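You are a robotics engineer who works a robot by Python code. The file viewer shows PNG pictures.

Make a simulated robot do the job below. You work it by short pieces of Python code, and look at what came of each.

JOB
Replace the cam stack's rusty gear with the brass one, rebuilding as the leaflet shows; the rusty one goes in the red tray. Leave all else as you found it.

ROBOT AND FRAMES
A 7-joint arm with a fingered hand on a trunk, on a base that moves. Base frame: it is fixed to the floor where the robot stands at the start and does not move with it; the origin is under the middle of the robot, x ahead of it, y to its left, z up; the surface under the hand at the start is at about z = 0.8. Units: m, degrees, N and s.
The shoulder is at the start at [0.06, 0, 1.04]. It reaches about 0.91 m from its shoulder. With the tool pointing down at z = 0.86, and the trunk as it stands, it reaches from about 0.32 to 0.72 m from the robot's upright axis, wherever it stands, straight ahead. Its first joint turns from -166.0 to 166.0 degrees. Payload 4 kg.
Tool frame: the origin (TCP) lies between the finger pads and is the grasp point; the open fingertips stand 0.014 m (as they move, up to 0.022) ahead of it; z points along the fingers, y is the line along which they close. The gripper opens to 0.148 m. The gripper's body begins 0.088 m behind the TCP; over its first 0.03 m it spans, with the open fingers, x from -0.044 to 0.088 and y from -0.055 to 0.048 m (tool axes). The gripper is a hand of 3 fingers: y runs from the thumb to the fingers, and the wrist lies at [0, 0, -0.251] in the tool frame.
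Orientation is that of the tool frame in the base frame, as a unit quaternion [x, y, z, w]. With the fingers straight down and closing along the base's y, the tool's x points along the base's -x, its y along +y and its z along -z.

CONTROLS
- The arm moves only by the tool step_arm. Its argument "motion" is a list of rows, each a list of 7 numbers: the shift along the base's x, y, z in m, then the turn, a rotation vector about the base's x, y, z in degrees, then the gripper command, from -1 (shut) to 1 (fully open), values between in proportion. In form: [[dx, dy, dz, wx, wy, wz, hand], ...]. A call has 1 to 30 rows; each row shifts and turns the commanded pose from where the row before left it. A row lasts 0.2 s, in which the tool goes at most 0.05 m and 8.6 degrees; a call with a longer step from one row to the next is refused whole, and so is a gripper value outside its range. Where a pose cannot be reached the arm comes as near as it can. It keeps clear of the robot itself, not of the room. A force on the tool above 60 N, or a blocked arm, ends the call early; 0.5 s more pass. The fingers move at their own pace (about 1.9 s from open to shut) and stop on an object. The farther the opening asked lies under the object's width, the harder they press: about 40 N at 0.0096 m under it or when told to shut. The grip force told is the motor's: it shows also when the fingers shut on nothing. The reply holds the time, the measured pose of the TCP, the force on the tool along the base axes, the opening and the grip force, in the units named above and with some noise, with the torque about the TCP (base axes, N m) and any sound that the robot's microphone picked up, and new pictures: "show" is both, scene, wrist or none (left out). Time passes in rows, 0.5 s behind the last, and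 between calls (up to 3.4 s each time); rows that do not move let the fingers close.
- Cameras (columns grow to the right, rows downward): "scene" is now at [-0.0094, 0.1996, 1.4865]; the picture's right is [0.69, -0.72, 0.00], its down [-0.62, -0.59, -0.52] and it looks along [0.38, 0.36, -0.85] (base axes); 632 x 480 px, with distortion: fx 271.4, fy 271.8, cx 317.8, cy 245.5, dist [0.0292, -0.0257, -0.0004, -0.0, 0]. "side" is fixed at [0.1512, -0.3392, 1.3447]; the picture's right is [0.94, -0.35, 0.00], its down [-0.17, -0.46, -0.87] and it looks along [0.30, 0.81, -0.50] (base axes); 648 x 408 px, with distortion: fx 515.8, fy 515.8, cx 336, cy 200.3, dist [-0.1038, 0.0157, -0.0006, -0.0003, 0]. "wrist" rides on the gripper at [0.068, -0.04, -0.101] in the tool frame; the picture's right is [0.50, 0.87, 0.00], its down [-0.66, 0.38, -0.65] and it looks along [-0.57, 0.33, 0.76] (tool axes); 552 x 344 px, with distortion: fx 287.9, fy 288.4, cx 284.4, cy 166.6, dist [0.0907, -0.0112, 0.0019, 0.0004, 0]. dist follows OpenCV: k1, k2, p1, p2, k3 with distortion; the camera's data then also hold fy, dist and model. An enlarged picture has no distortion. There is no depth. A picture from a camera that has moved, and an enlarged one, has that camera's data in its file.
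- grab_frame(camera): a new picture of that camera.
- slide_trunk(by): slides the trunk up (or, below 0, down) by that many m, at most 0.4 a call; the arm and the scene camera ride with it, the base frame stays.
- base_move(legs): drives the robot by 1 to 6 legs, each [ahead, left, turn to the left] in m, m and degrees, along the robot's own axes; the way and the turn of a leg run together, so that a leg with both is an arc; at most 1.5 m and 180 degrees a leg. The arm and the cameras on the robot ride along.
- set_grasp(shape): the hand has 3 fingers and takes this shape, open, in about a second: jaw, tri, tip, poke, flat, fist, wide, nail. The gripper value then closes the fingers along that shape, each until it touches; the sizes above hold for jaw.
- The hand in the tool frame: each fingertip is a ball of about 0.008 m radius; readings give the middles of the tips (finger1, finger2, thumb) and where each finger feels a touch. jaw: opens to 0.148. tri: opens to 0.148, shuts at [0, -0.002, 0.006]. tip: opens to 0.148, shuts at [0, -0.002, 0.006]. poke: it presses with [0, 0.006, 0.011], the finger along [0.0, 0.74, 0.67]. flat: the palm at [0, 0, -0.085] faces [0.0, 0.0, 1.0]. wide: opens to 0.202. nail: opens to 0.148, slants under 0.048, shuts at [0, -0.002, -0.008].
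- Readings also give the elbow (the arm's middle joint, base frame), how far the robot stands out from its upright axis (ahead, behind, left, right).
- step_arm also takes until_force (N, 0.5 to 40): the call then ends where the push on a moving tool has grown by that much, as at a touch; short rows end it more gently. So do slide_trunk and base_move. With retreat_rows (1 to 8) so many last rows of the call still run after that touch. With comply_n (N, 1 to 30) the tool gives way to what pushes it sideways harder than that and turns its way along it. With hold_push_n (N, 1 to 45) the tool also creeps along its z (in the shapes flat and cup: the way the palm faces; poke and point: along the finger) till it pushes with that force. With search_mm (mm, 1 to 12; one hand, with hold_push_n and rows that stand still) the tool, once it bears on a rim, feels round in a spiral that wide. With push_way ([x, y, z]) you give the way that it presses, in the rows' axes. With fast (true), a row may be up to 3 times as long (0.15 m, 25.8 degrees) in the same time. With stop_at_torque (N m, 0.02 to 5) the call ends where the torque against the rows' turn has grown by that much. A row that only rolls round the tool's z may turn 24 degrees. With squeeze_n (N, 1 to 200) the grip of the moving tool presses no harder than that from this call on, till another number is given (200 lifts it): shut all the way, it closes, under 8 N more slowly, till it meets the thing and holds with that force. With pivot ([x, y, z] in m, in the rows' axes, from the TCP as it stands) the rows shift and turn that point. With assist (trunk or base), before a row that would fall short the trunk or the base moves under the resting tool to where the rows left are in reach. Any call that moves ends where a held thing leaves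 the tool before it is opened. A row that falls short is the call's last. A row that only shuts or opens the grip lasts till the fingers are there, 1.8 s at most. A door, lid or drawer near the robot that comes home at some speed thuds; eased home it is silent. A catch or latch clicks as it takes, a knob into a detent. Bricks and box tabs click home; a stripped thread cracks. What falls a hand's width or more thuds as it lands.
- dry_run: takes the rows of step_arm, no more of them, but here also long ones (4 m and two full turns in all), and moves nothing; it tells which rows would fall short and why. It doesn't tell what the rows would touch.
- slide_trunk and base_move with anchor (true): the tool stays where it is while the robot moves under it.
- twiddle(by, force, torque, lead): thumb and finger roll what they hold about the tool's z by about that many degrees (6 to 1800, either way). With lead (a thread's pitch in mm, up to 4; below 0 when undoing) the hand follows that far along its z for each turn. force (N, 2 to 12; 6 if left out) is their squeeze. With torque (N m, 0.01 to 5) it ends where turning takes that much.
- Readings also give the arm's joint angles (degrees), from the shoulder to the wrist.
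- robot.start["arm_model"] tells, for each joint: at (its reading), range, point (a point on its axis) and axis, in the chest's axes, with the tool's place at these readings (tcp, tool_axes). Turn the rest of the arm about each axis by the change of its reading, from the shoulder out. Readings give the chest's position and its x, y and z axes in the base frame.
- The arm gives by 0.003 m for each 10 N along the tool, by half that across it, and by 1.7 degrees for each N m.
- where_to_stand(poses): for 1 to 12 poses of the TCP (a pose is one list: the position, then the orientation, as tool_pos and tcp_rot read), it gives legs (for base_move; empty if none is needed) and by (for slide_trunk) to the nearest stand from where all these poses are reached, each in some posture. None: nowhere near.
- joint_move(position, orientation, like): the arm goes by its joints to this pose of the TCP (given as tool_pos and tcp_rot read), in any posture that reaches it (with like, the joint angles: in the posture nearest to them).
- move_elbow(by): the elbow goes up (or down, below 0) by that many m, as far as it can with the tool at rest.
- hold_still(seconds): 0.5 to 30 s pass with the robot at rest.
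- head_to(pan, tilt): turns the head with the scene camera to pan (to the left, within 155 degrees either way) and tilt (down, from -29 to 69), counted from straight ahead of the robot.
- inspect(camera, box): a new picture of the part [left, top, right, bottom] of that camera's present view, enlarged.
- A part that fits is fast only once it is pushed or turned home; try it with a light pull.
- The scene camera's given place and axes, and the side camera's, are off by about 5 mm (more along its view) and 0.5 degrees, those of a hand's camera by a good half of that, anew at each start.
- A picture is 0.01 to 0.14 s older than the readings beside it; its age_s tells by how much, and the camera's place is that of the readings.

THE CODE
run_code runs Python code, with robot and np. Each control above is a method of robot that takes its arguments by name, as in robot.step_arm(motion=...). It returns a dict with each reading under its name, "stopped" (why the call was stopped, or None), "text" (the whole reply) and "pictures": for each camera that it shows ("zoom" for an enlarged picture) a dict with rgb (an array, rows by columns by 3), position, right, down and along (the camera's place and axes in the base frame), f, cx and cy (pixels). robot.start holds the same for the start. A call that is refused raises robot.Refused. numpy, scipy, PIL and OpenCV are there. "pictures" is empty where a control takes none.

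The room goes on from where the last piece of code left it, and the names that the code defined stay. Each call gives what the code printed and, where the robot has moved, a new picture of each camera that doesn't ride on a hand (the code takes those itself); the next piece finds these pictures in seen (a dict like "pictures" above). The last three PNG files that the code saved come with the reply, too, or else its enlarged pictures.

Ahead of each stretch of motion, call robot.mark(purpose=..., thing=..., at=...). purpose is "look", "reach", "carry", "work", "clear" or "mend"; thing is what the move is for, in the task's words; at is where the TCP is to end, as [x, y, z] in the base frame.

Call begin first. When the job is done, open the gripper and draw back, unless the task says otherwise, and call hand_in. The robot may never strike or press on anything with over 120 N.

Request:
begin()

```text
The code runs in /workdir/runs/start0.
t: 0.0
tool_pos: [0.3574, -0.0088, 0.9953]
tcp_rot: [0.0, 1.0, 0.0, 0.0]
wrist_force: [-0.3, 0.3, 0.6]
torque: [0.01, 0.01, 0.01]
width: 0.1481
gripper_force: 0.0
shape: jaw
fingertips: [[0.0711, 0.0406, 0.0069], [-0.0706, 0.0419, 0.0055], [0.0008, -0.0822, 0.0063]]
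joint angles: [-12.5, -6.4, -13.0, 126.8, -1.7, 59.4, -89.6]
elbow: [0.0625, -0.005, 1.3793]
trunk travel left (down, up): [-0.475, 0.115]
robot x, y, heading: [-0.0004, -0.0046, 0.2]
stands out: [0.44, 0.285, 0.329, 0.261]
chest position: [-0.0, -0.0005, 1.0401]
chest axes: [[1.0, 0.0, 0.0], [0.0, 1.0, -0.0001], [0.0, 0.0001, 1.0]]
head pan, tilt: [43.8, 58.5]
at 0 s; pictures: scene, side
```

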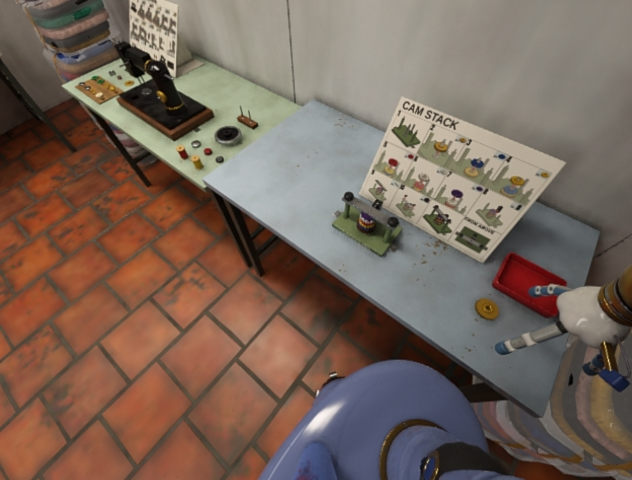

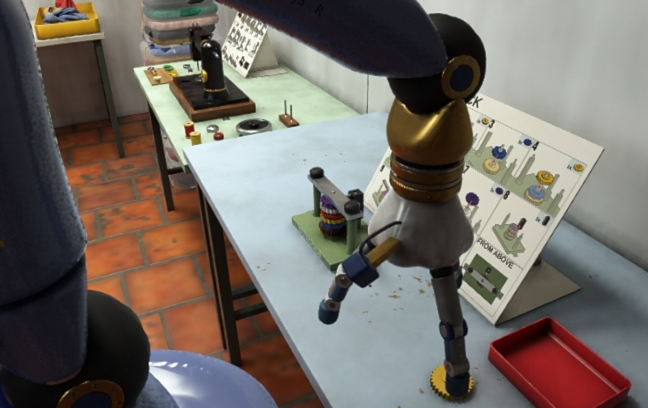

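```python
from PIL import Image
import cv2
print(robot.start.keys())
for k,v in robot.start.items():
    if k not in('pictures','text'): print(k,v)
def save(p,name,s=1):
    im=Image.fromarray(p['rgb'].astype(np.uint8))
    if s!=1: im=im.resize((int(im.width*s),int(im.height*s)),Image.LANCZOS)
    im.save(name)
r=robot.inspect(camera='scene',box=[355,90,575,270])
z=r['pictures']['zoom']; print({k:v for k,v in z.items() if k!='rgb'}, z['rgb'].shape)
save(z,'a.png',1.5)
r=robot.inspect(camera='scene',box=[325,180,415,260]);save(r['pictures']['zoom'],'b.png',1.5)
r=robot.inspect(camera='side',box=[280,155,390,275]);save(r['pictures']['zoom'],'c.png',1.5)
```

```text
dict_keys(['stopped', 'text', 't', 'tool_pos', 'tcp_rot', 'wrist_force', 'torque', 'width', 'gripper_force', 'shape', 'fingertips', 'joint angles', 'elbow', 'trunk travel left (down, up)', 'robot x, y, heading', 'stands out', 'chest position', 'chest axes', 'head pan, tilt', 'pictures', 'arm_model'])
stopped None
t 0.0
tool_pos [0.3574, -0.0088, 0.9953]
tcp_rot [0.0, 1.0, 0.0, 0.0]
wrist_force [-0.3, 0.3, 0.6]
torque [0.01, 0.01, 0.01]
width 0.1481
gripper_force 0.0
shape jaw
fingertips [[0.0711, 0.0406, 0.0069], [-0.0706, 0.0419, 0.0055], [0.0008, -0.0822, 0.0063]]
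joint angles [-12.5, -6.4, -13.0, 126.8, -1.7, 59.4, -89.6]
elbow [0.0625, -0.005, 1.3793]
trunk travel left (down, up) [-0.475, 0.115]
robot x, y, heading [-0.0004, -0.0046, 0.2]
stands out [0.44, 0.285, 0.329, 0.261]
chest position [-0.0, -0.0005, 1.0401]
chest axes [[1.0, 0.0, 0.0], [0.0, 1.0, -0.0001], [0.0, 0.0001, 1.0]]
head pan, tilt [43.8, 58.5]
arm_model {'at': [-12.48, -6.37, -13.03, 126.78, -1.68, 59.44, -89.62], 'range': [[-164.0, 164.0], [-84.0, 118.0], [-147.0, 147.0], [2.0, 147.0], [-164.0, 164.0], [-115.0, 115.0], [-172.0, 172.0]], 'point': [[0.06, -0.0001, -0.1617], [0.06, -0.0001, 0.0002], [0.0491, -0.0025, 0.1006], [0.0598, -0.0086, 0.3387], [0.1675, -0.0089, 0.3175], [0.3569, -0.0077, 0.2057], [0.3569, -0.0077, 0.1357]], 'axis': [[0.0, 0.0001, -1.0], [-0.216, 0.9764, 0.0001], [-0.1084, -0.024, 0.9938], [0.0083, 0.9997, 0.0251], [0.8611, 0.0056, -0.5084], [-0.0066, 1.0, -0.0002], [0.0001, -0.0002, -1.0]], 'slides': [False, False, False, False, False, False, False], 'tcp': [0.3569, -0.0077, -0.045], 'tool_axes': [[-1.0, 0.0, -0.0001], [0.0, 1.0, -0.0002], [0.0001, -0.0002, -1.0]]}
{'position': array([-0.0094,  0.1996,  1.4865]), 'right': array([ 0.6923, -0.7216,  0.    ]), 'down': array([-0.6154, -0.5905, -0.5221]), 'along': array([ 0.3768,  0.3615, -0.8529]), 'f': 722.1, 'cx': -76.1, 'cy': 413.7, 'age_s': 0.035} (479, 632, 3)
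at 0 s; pictures: a.png, b.png, c.png
```

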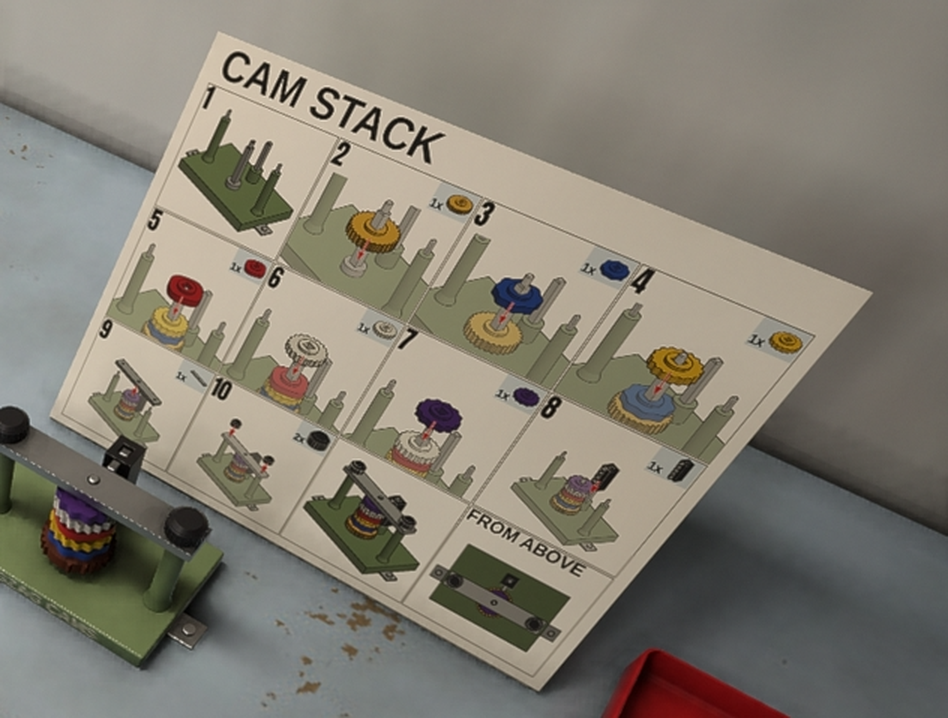

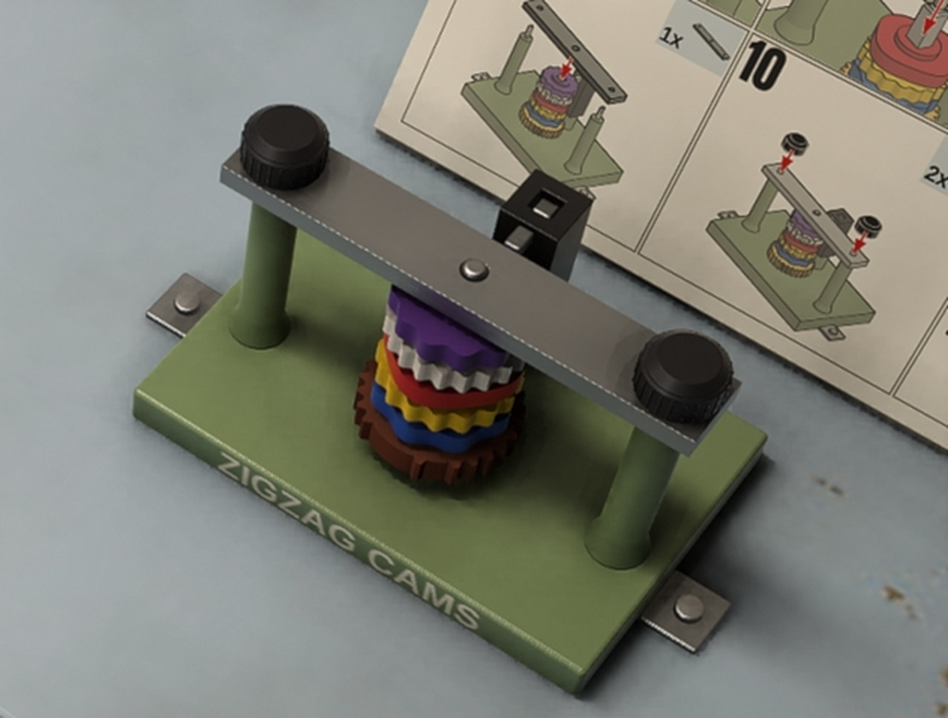

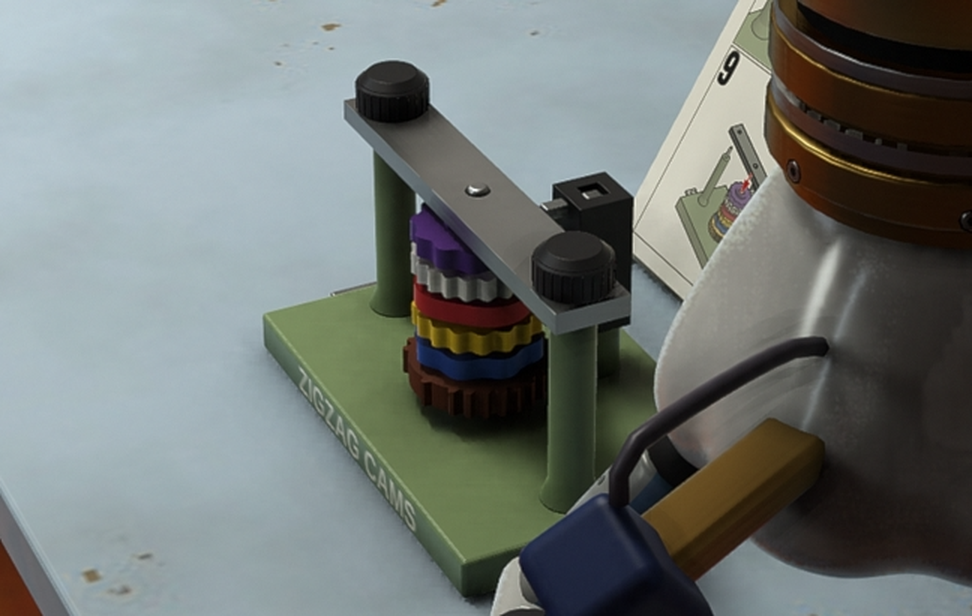

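```python
def zoom(cam,box,name=None,s=1.5):
    r=robot.inspect(camera=cam,box=[int(b) for b in box]); z=r['pictures']['zoom']
    if name: save(z,name,s)
    return z
z1=zoom('scene',[385,108,465,168],'a.png',2)
z2=zoom('scene',[455,130,550,202],'b.png',2)
z3=zoom('scene',[365,142,455,215],'c.png',2)
```

```text
at 0 s; pictures: a.png, b.png, c.png
```

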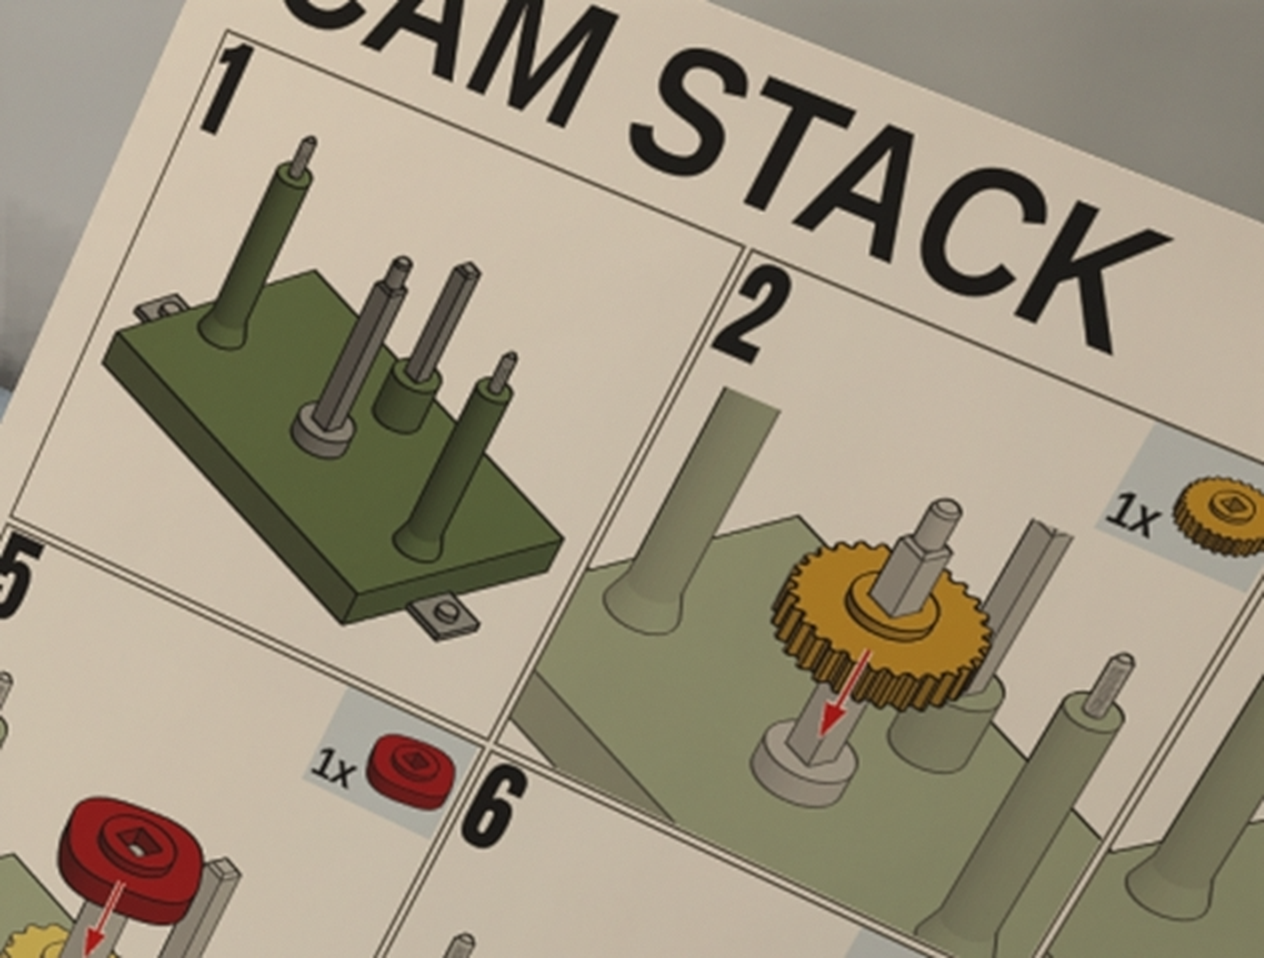

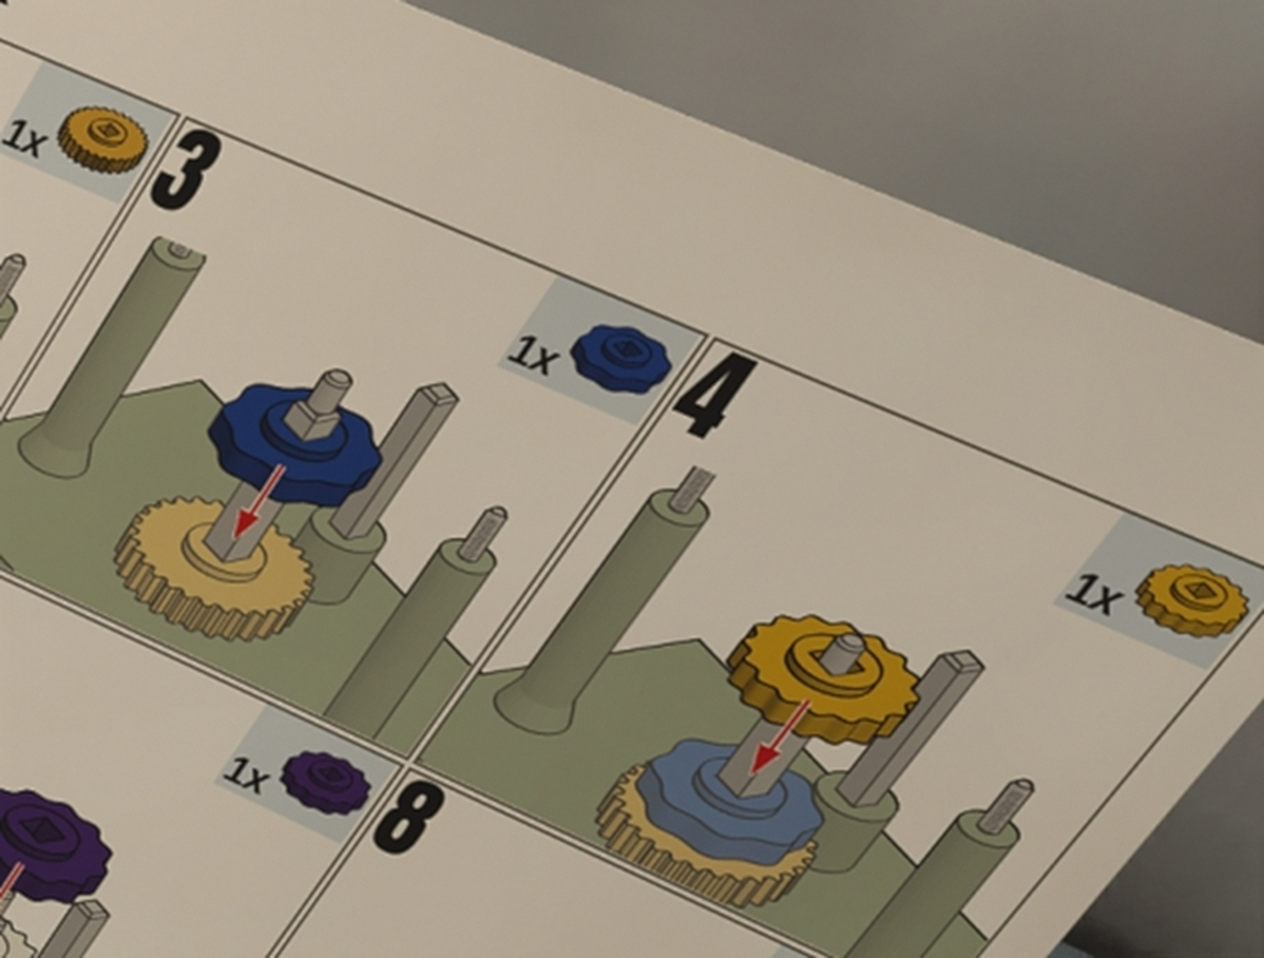

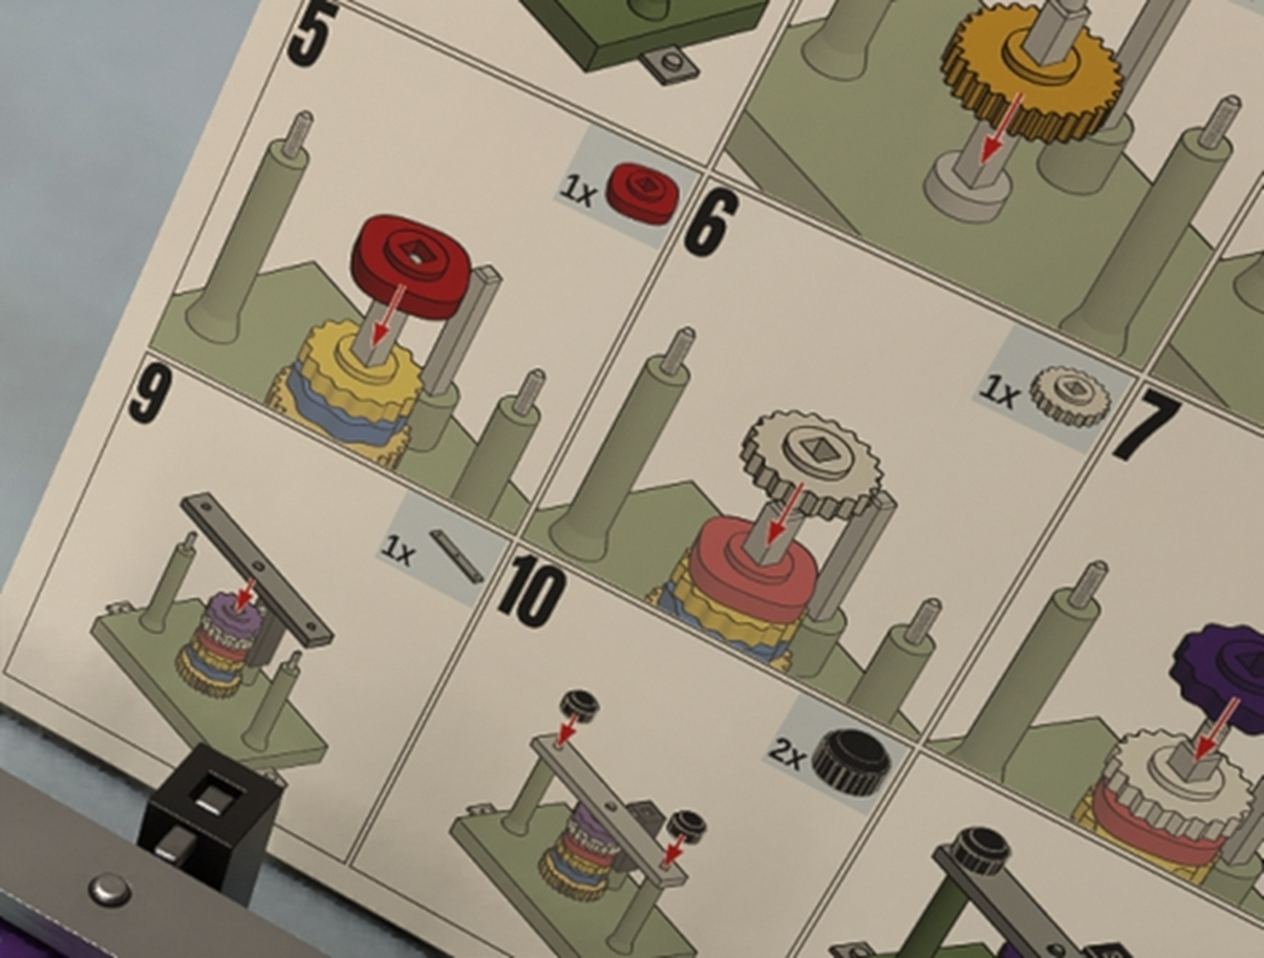

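```python
z1=zoom('scene',[435,175,520,245],'a.png',2)
z2=zoom('scene',[415,200,500,265],'b.png',2)
z3=zoom('scene',[460,285,520,335],'c.png',2)
```

```text
at 0 s; pictures: a.png, b.png, c.png
```

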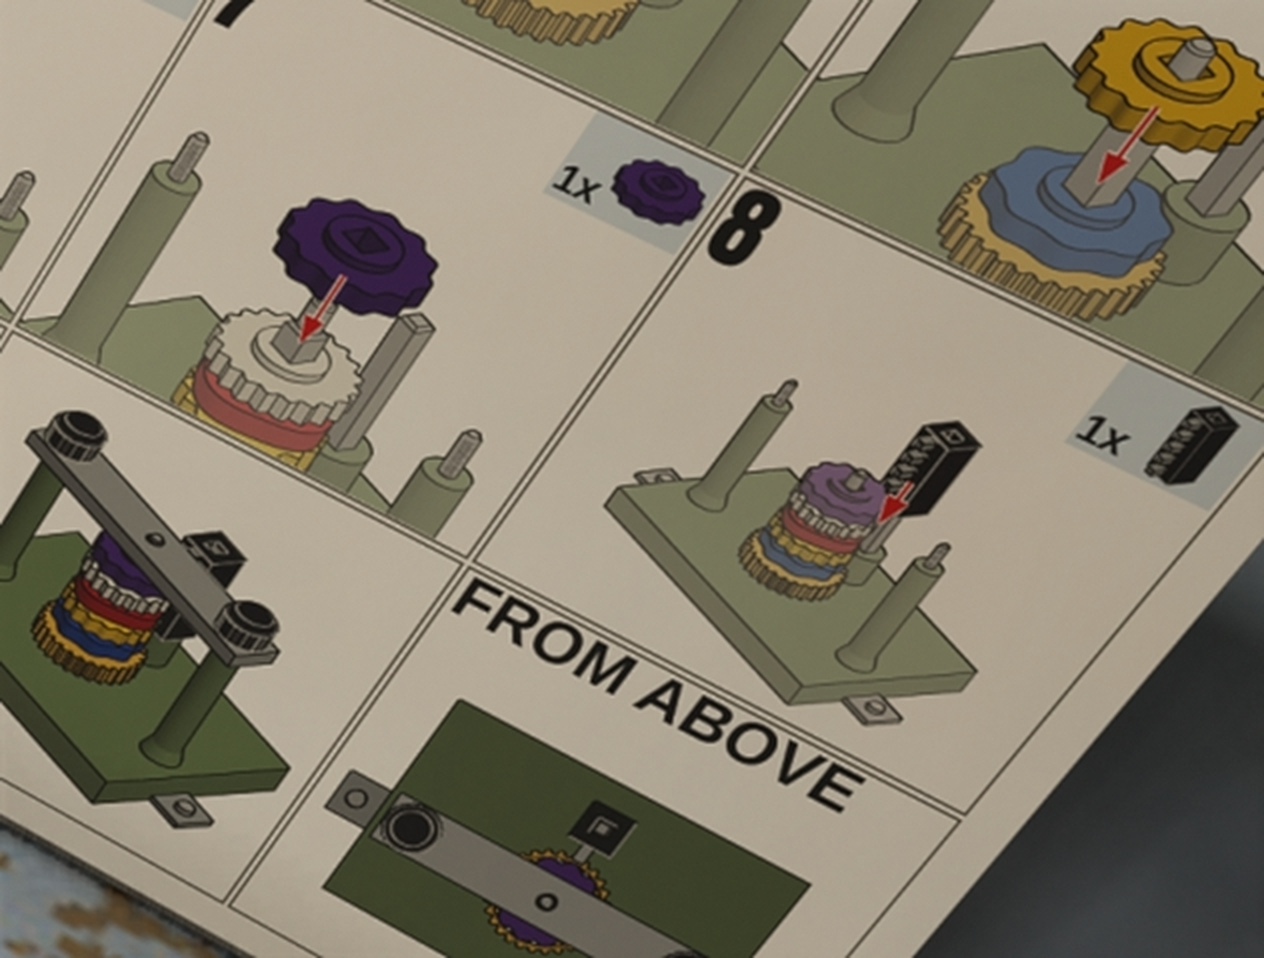

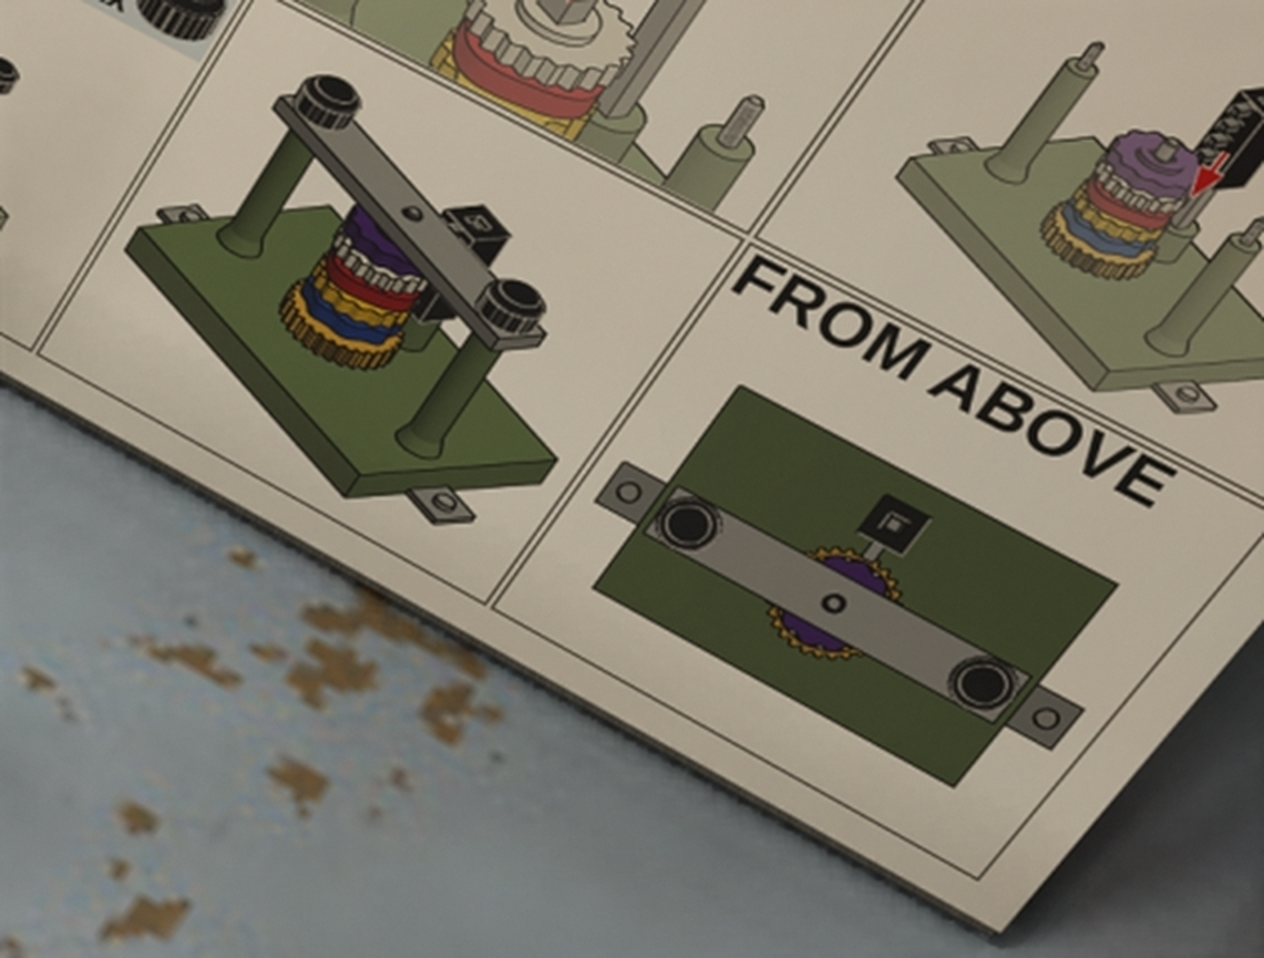

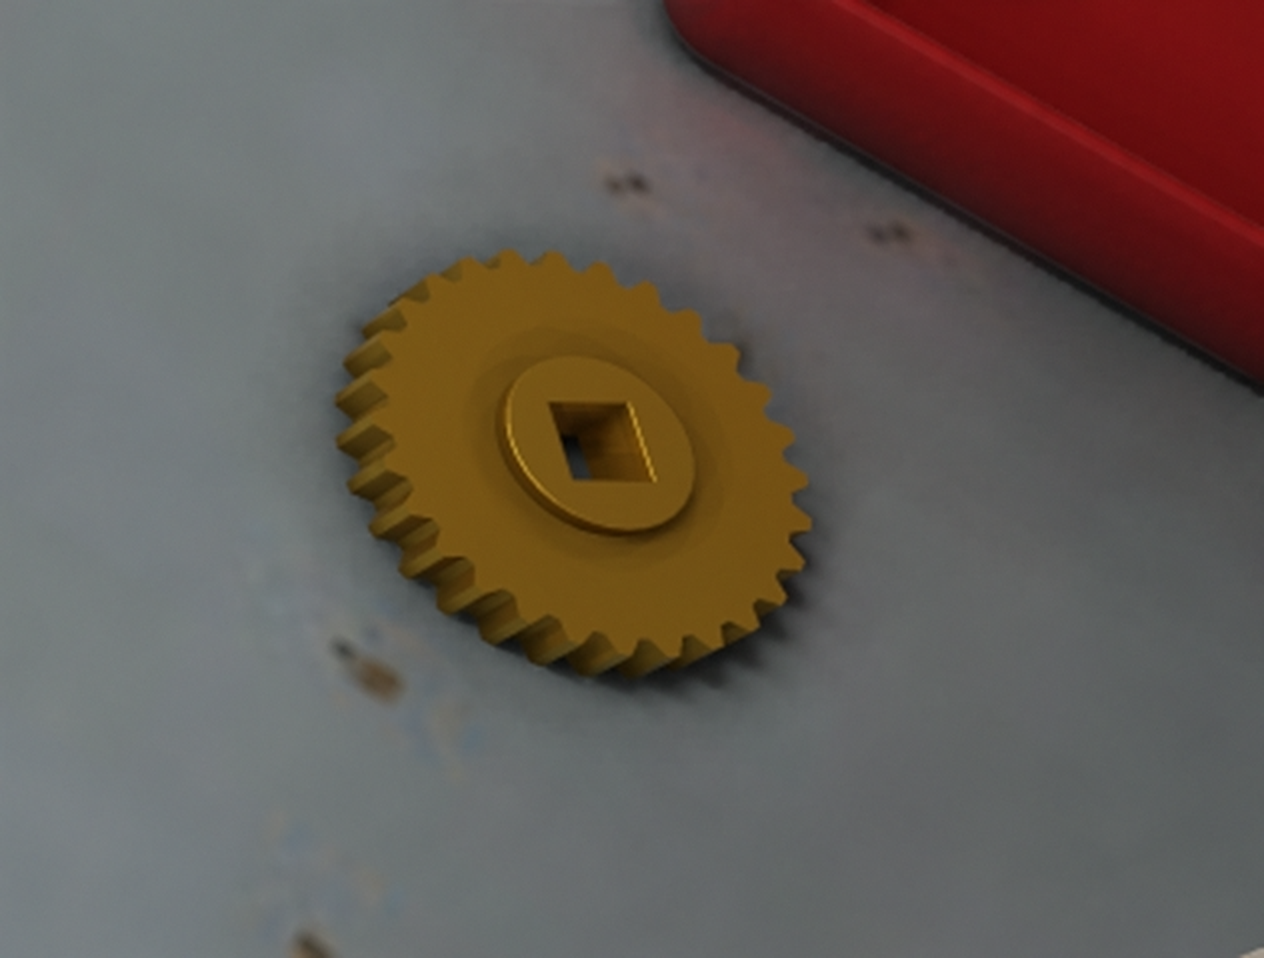

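```python
from scipy.spatial.transform import Rotation as Rot
from scipy.optimize import least_squares
def ray(p,u,v):
    if 'dist' in p and p['dist'] is not None and np.any(np.array(p['dist'])!=0):
        K=np.array([[p['f'],0,p['cx']],[0,p.get('fy',p['f']),p['cy']],[0,0,1]])
        x,y=cv2.undistortPoints(np.array([[[u,v]]],float),K,np.array(p['dist'],float))[0,0]
    else:
        x=(u-p['cx'])/p['f'];y=(v-p['cy'])/p.get('fy',p['f'])
    d=np.array(p['along'])+x*np.array(p['right'])+y*np.array(p['down'])
    return np.array(p['position'],float),d/np.linalg.norm(d)
def onz(p,u,v,z):
    o,d=ray(p,u,v);return o+d*(z-o[2])/d[2]
def tri(*obs):
    A=np.zeros((3,3));b=np.zeros(3);rs=[]
    for p,u,v in obs:
        o,d=ray(p,u,v);M=np.eye(3)-np.outer(d,d);A+=M;b+=M@o;rs.append((o,M))
    X=np.linalg.solve(A,b)
    return X,[float(np.linalg.norm(M@(X-o))) for o,M in rs]
def proj(p,X):
    X=np.atleast_2d(X)-np.array(p['position'])
    zz=X@np.array(p['along']);x=X@np.array(p['right'])/zz;y=X@np.array(p['down'])/zz
    if 'dist' in p and p['dist'] is not None:
        k1,k2,p1,p2,k3=p['dist'];r2=x*x+y*y;g=1+k1*r2+k2*r2**2+k3*r2**3
        x,y=x*g+2*p1*x*y+p2*(r2+2*x*x),y*g+p1*(r2+2*y*y)+2*p2*x*y
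    return np.stack([p['cx']+p['f']*x,p['cy']+p.get('fy',p['f'])*y],1)
np.set_printoptions(precision=4,suppress=True)
S0=zoom('scene',[325,180,415,260],'a.png',2)
D0=zoom('side',[280,155,390,275],'b.png',2)
for z in (S0,D0): print({k:v for k,v in z.items() if k!='rgb'}, z['rgb'].shape)
r=robot.grab_frame(camera='wrist');w=r['pictures']['wrist'];save(w,'c.png',2);print({k:v for k,v in w.items() if k!='rgb'})
```

```text
{'position': array([-0.0094,  0.1996,  1.4865]), 'right': array([ 0.6923, -0.7216,  0.    ]), 'down': array([-0.6154, -0.5905, -0.5221]), 'along': array([ 0.3768,  0.3615, -0.8529]), 'f': 1628.7, 'cx': 3.6, 'cy': 391.9, 'age_s': 0.035} (479, 632, 3)
{'position': array([ 0.1512, -0.3392,  1.3447]), 'right': array([ 0.9366, -0.3505,  0.    ]), 'down': array([-0.1737, -0.4641, -0.8686]), 'along': array([ 0.3044,  0.8135, -0.4955]), 'f': 1760.2, 'cx': 327.3, 'cy': 154.6, 'age_s': 0.035} (411, 648, 3)
{'position': array([ 0.2884, -0.0461,  1.0949]), 'right': array([-0.5004,  0.8658, -0.0012]), 'down': array([0.6554, 0.3797, 0.6529]), 'along': array([ 0.5657,  0.3259, -0.7575]), 'f': 287.9, 'cx': 284.4, 'cy': 166.6, 'fy': 288.4, 'dist': array([ 0.0907, -0.0112,  0.0019,  0.0004,  0.    ]), 'model': 'radial', 'age_s': 0.023}
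at 0 s; pictures: a.png, b.png, c.png
```

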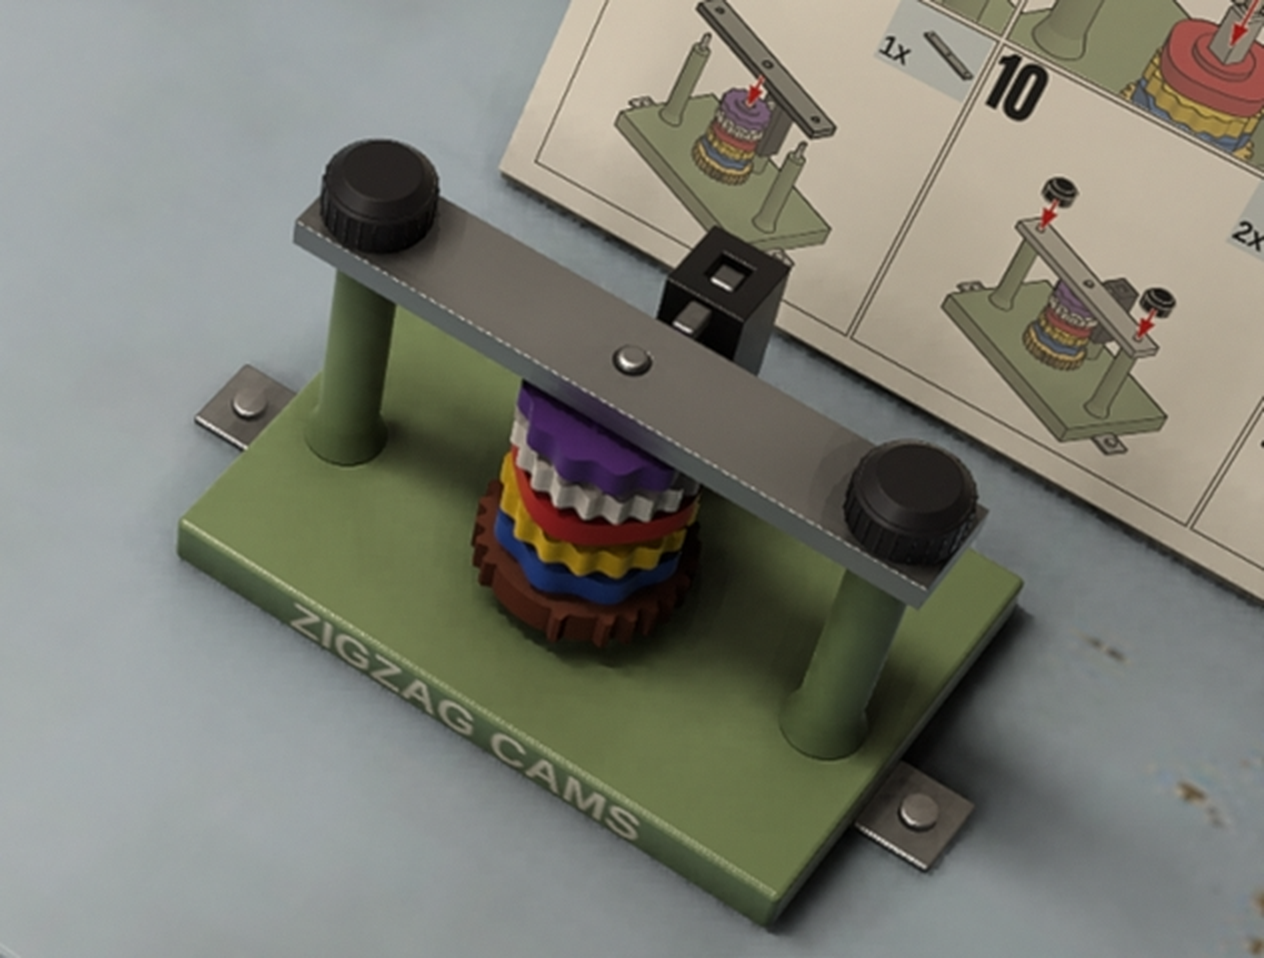

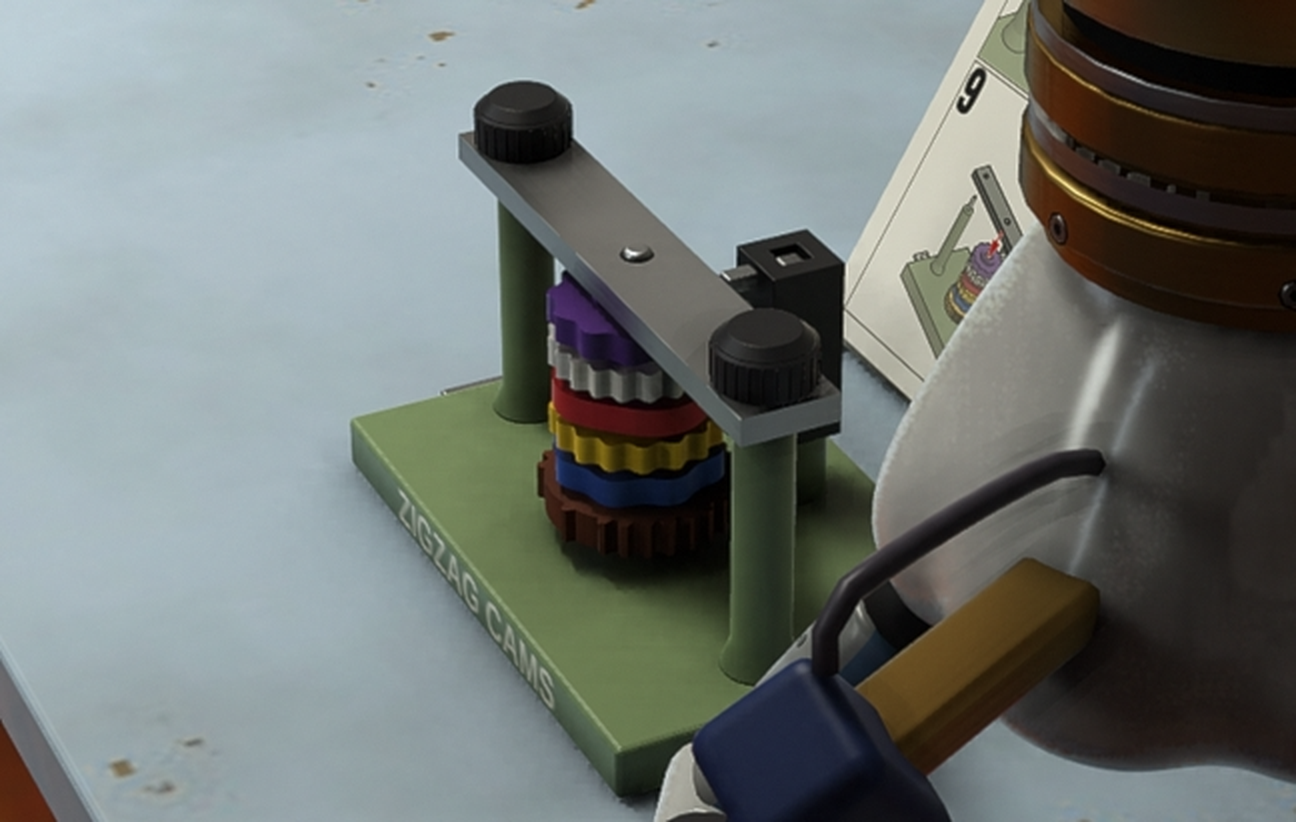

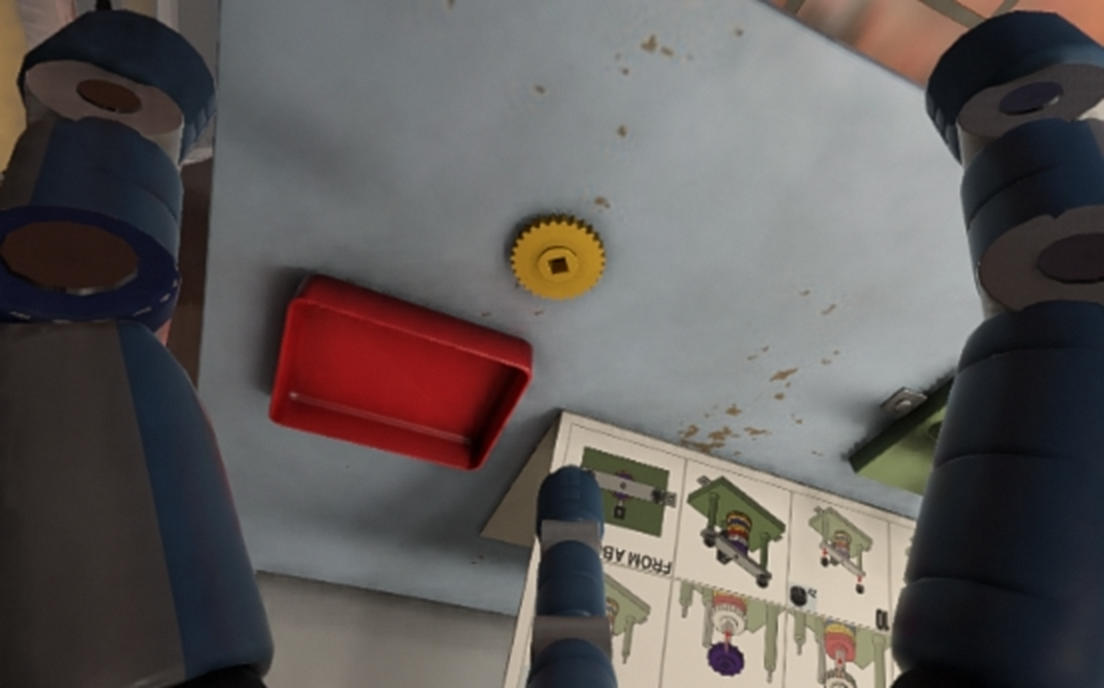

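```python
def P(p,U,V,s=2): return (p,(U+0.5)/s-0.5,(V+0.5)/s-0.5)
pts={
'knobL':((380,171),(523,98)),
'knobR':((916,479),(766,329)),
'pin':((632,356),(637,250)),
'brFL_top':((296,220),(459,134)),
'brFR_top':((924,588),(742,418)),
'brFR_bot':((918,606),(742,446)),
'brBR_top':((989,511),(841,391)),
'fol_BL':((715,227),(807,229)),
'fol_BR':((790,266),(845,264)),
'fol_FL':((667,277),(737,245)),
'fol_FR':((745,320),(774,280)),
'base_FLtop':((180,521),(352,419)),
'base_FRtop':((776,900),(618,757)),
'base_FRbot':((769,926),(618,797)),
'base_FLbot':((178,552),(352,460)),
}
T={}
for k,(a,b) in pts.items():
    X,e=tri(P(S0,*a),P(D0,*b));T[k]=X;print(k,X,np.round(e,4))
```

```text
knobL [0.4253 0.4966 0.9117] [0.0007 0.0007]
knobR [0.4397 0.3539 0.9112] [0. 0.]
pin [0.4324 0.4249 0.8988] [0.0005 0.0005]
brFL_top [0.41   0.508  0.8979] [0.0009 0.0009]
brFR_top [0.4276 0.339  0.8967] [0. 0.]
brFR_bot [0.4279 0.3388 0.889 ] [0.0004 0.0004]
brBR_top [0.4543 0.3406 0.8977] [0.0002 0.0002]
fol_BL [0.4871 0.4397 0.8869] [0.0001 0.0001]
fol_BR [0.49   0.4195 0.8861] [0.0004 0.0004]
fol_FL [0.4662 0.4384 0.8869] [0.0005 0.0005]
fol_FR [0.4684 0.4169 0.8869] [0.0006 0.0006]
base_FLtop [0.3752 0.5083 0.8114] [0.001 0.001]
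base_FRtop [0.3929 0.3319 0.8088] [0.0006 0.0006]
base_FRbot [0.3926 0.331  0.7971] [0.0008 0.0008]
base_FLbot [0.3748 0.508  0.7978] [0.0014 0.0014]
at 0 s; pictures: none, as the robot has not moved
```

```python
SC=robot.grab_frame(camera='scene')['pictures']['scene']; SD=robot.grab_frame(camera='side')['pictures']['side']
save(SC,'a.png',2);save(SD,'b.png',2)
z=zoom('side',[300,170,520,408],'c.png',2)
```

```text
at 0 s; pictures: a.png, b.png, c.png
```

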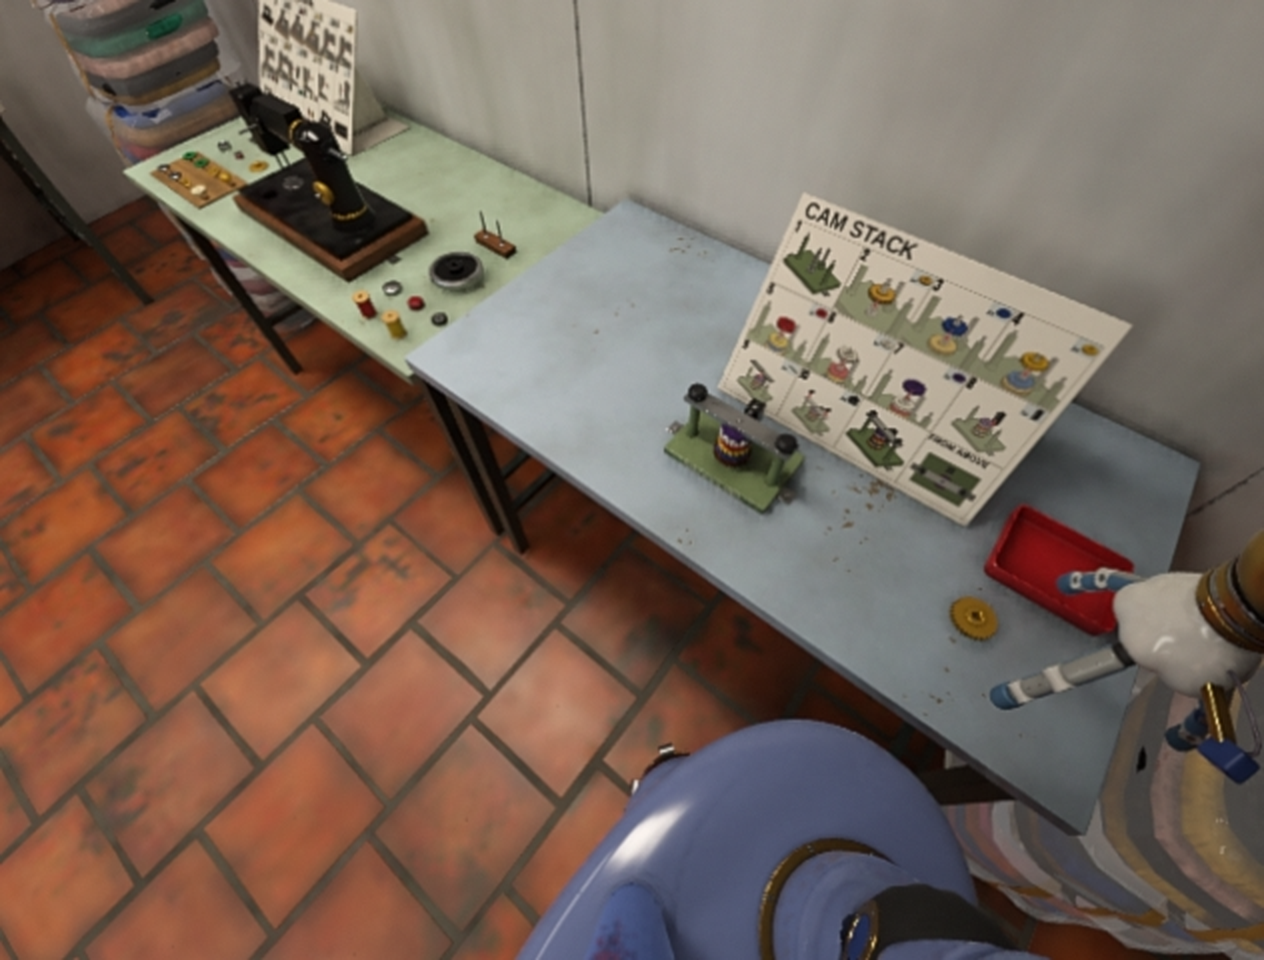

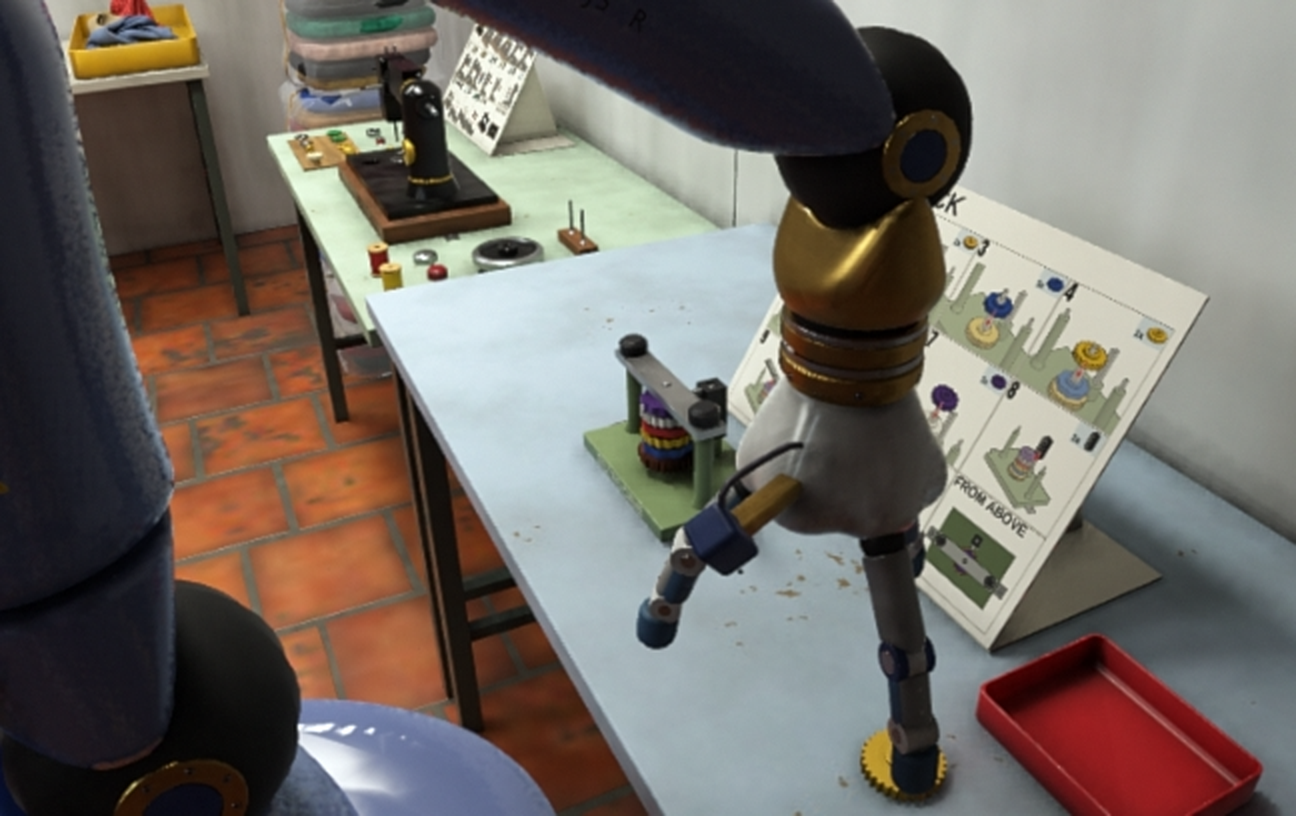

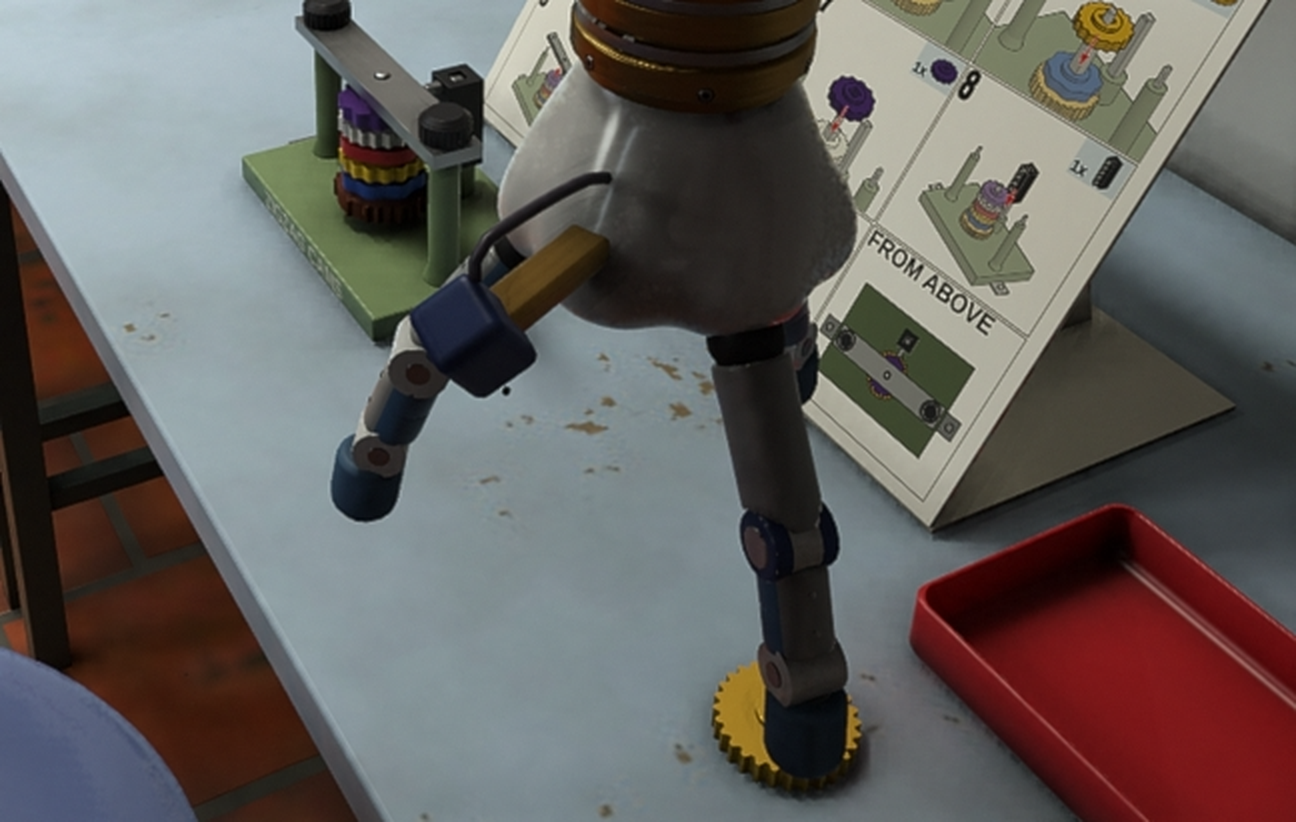

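```python
for k,a,b in [('leaf_BR',(966,524),(991,650)),('leaf_TR',(1131,326),(1208,297)),('leaf_TL',(804,193),None),('leaf_BL',(718,386),None),
  ('tab_FL',(407,360),(367,297)),('tray_BLtop',(1021,506),(1097,634)),('tray_FLtop',(985,566),(978,689)),('tray_BRtop',(1136,564),(1261,768))]:
    if b: print(k,*tri(P(SC,*a),P(SD,*b)))
for k,a in [('leaf_BL',(718,386)),('tab_FL',(407,360)),('tab_FR',(1086,832)),('tab_BR',(1200,463)),('tab_BL',(630,199)),('edge',(800,645))]:
    print(k,onz(*P(SC,*a),0.798))
print('trayFR',onz(*P(SC,1104,634),0.825))
G0=zoom('scene',[460,285,520,335]); 
GW=zoom('wrist',[245,100,315,160],'a.png',2)
print('gear',*tri(P(G0,603,442),P(w,559,264)))
print(onz(*P(G0,603,442),0.810), onz(*P(w,559,264),0.810))
TR=zoom('scene',[485,245,585,325],'b.png',2)
```

```text
leaf_BR [0.5795 0.1148 0.7992] [0.00032747426308497087, 0.00032747426308491503]
leaf_TR [0.7224 0.1293 1.0615] [0.0018660799669848788, 0.0018660799669852233]
tab_FL [0.2099 0.9617 0.7976] [0.0024621596818870015, 0.0024621596818870514]
tray_BLtop [0.6398 0.076  0.8253] [0.0020648328163200905, 0.002064832816320321]
tray_FLtop [0.5294 0.0692 0.8154] [0.0040891527867983075, 0.004089152786798406]
tray_BRtop [ 0.6535 -0.0696  0.8293] [0.0007373776641975691, 0.0007373776641975358]
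leaf_BL [0.5404 0.5359 0.798 ]
tab_FL [0.2123 0.9629 0.798 ]
tab_FR [ 0.3201 -0.1538  0.798 ]
tab_BR [ 0.93   -0.0974  0.798 ]
tab_BL [0.8279 1.0215 0.798 ]
edge [0.2742 0.1847 0.798 ]
trayFR [ 0.5318 -0.0749  0.825 ]
gear [0.4563 0.0438 0.81  ] [0.0007445720969435571, 0.0007445720969435372]
[0.4554 0.0438 0.81  ] [0.4572 0.044  0.81  ]
at 0 s; pictures: a.png, b.png
```

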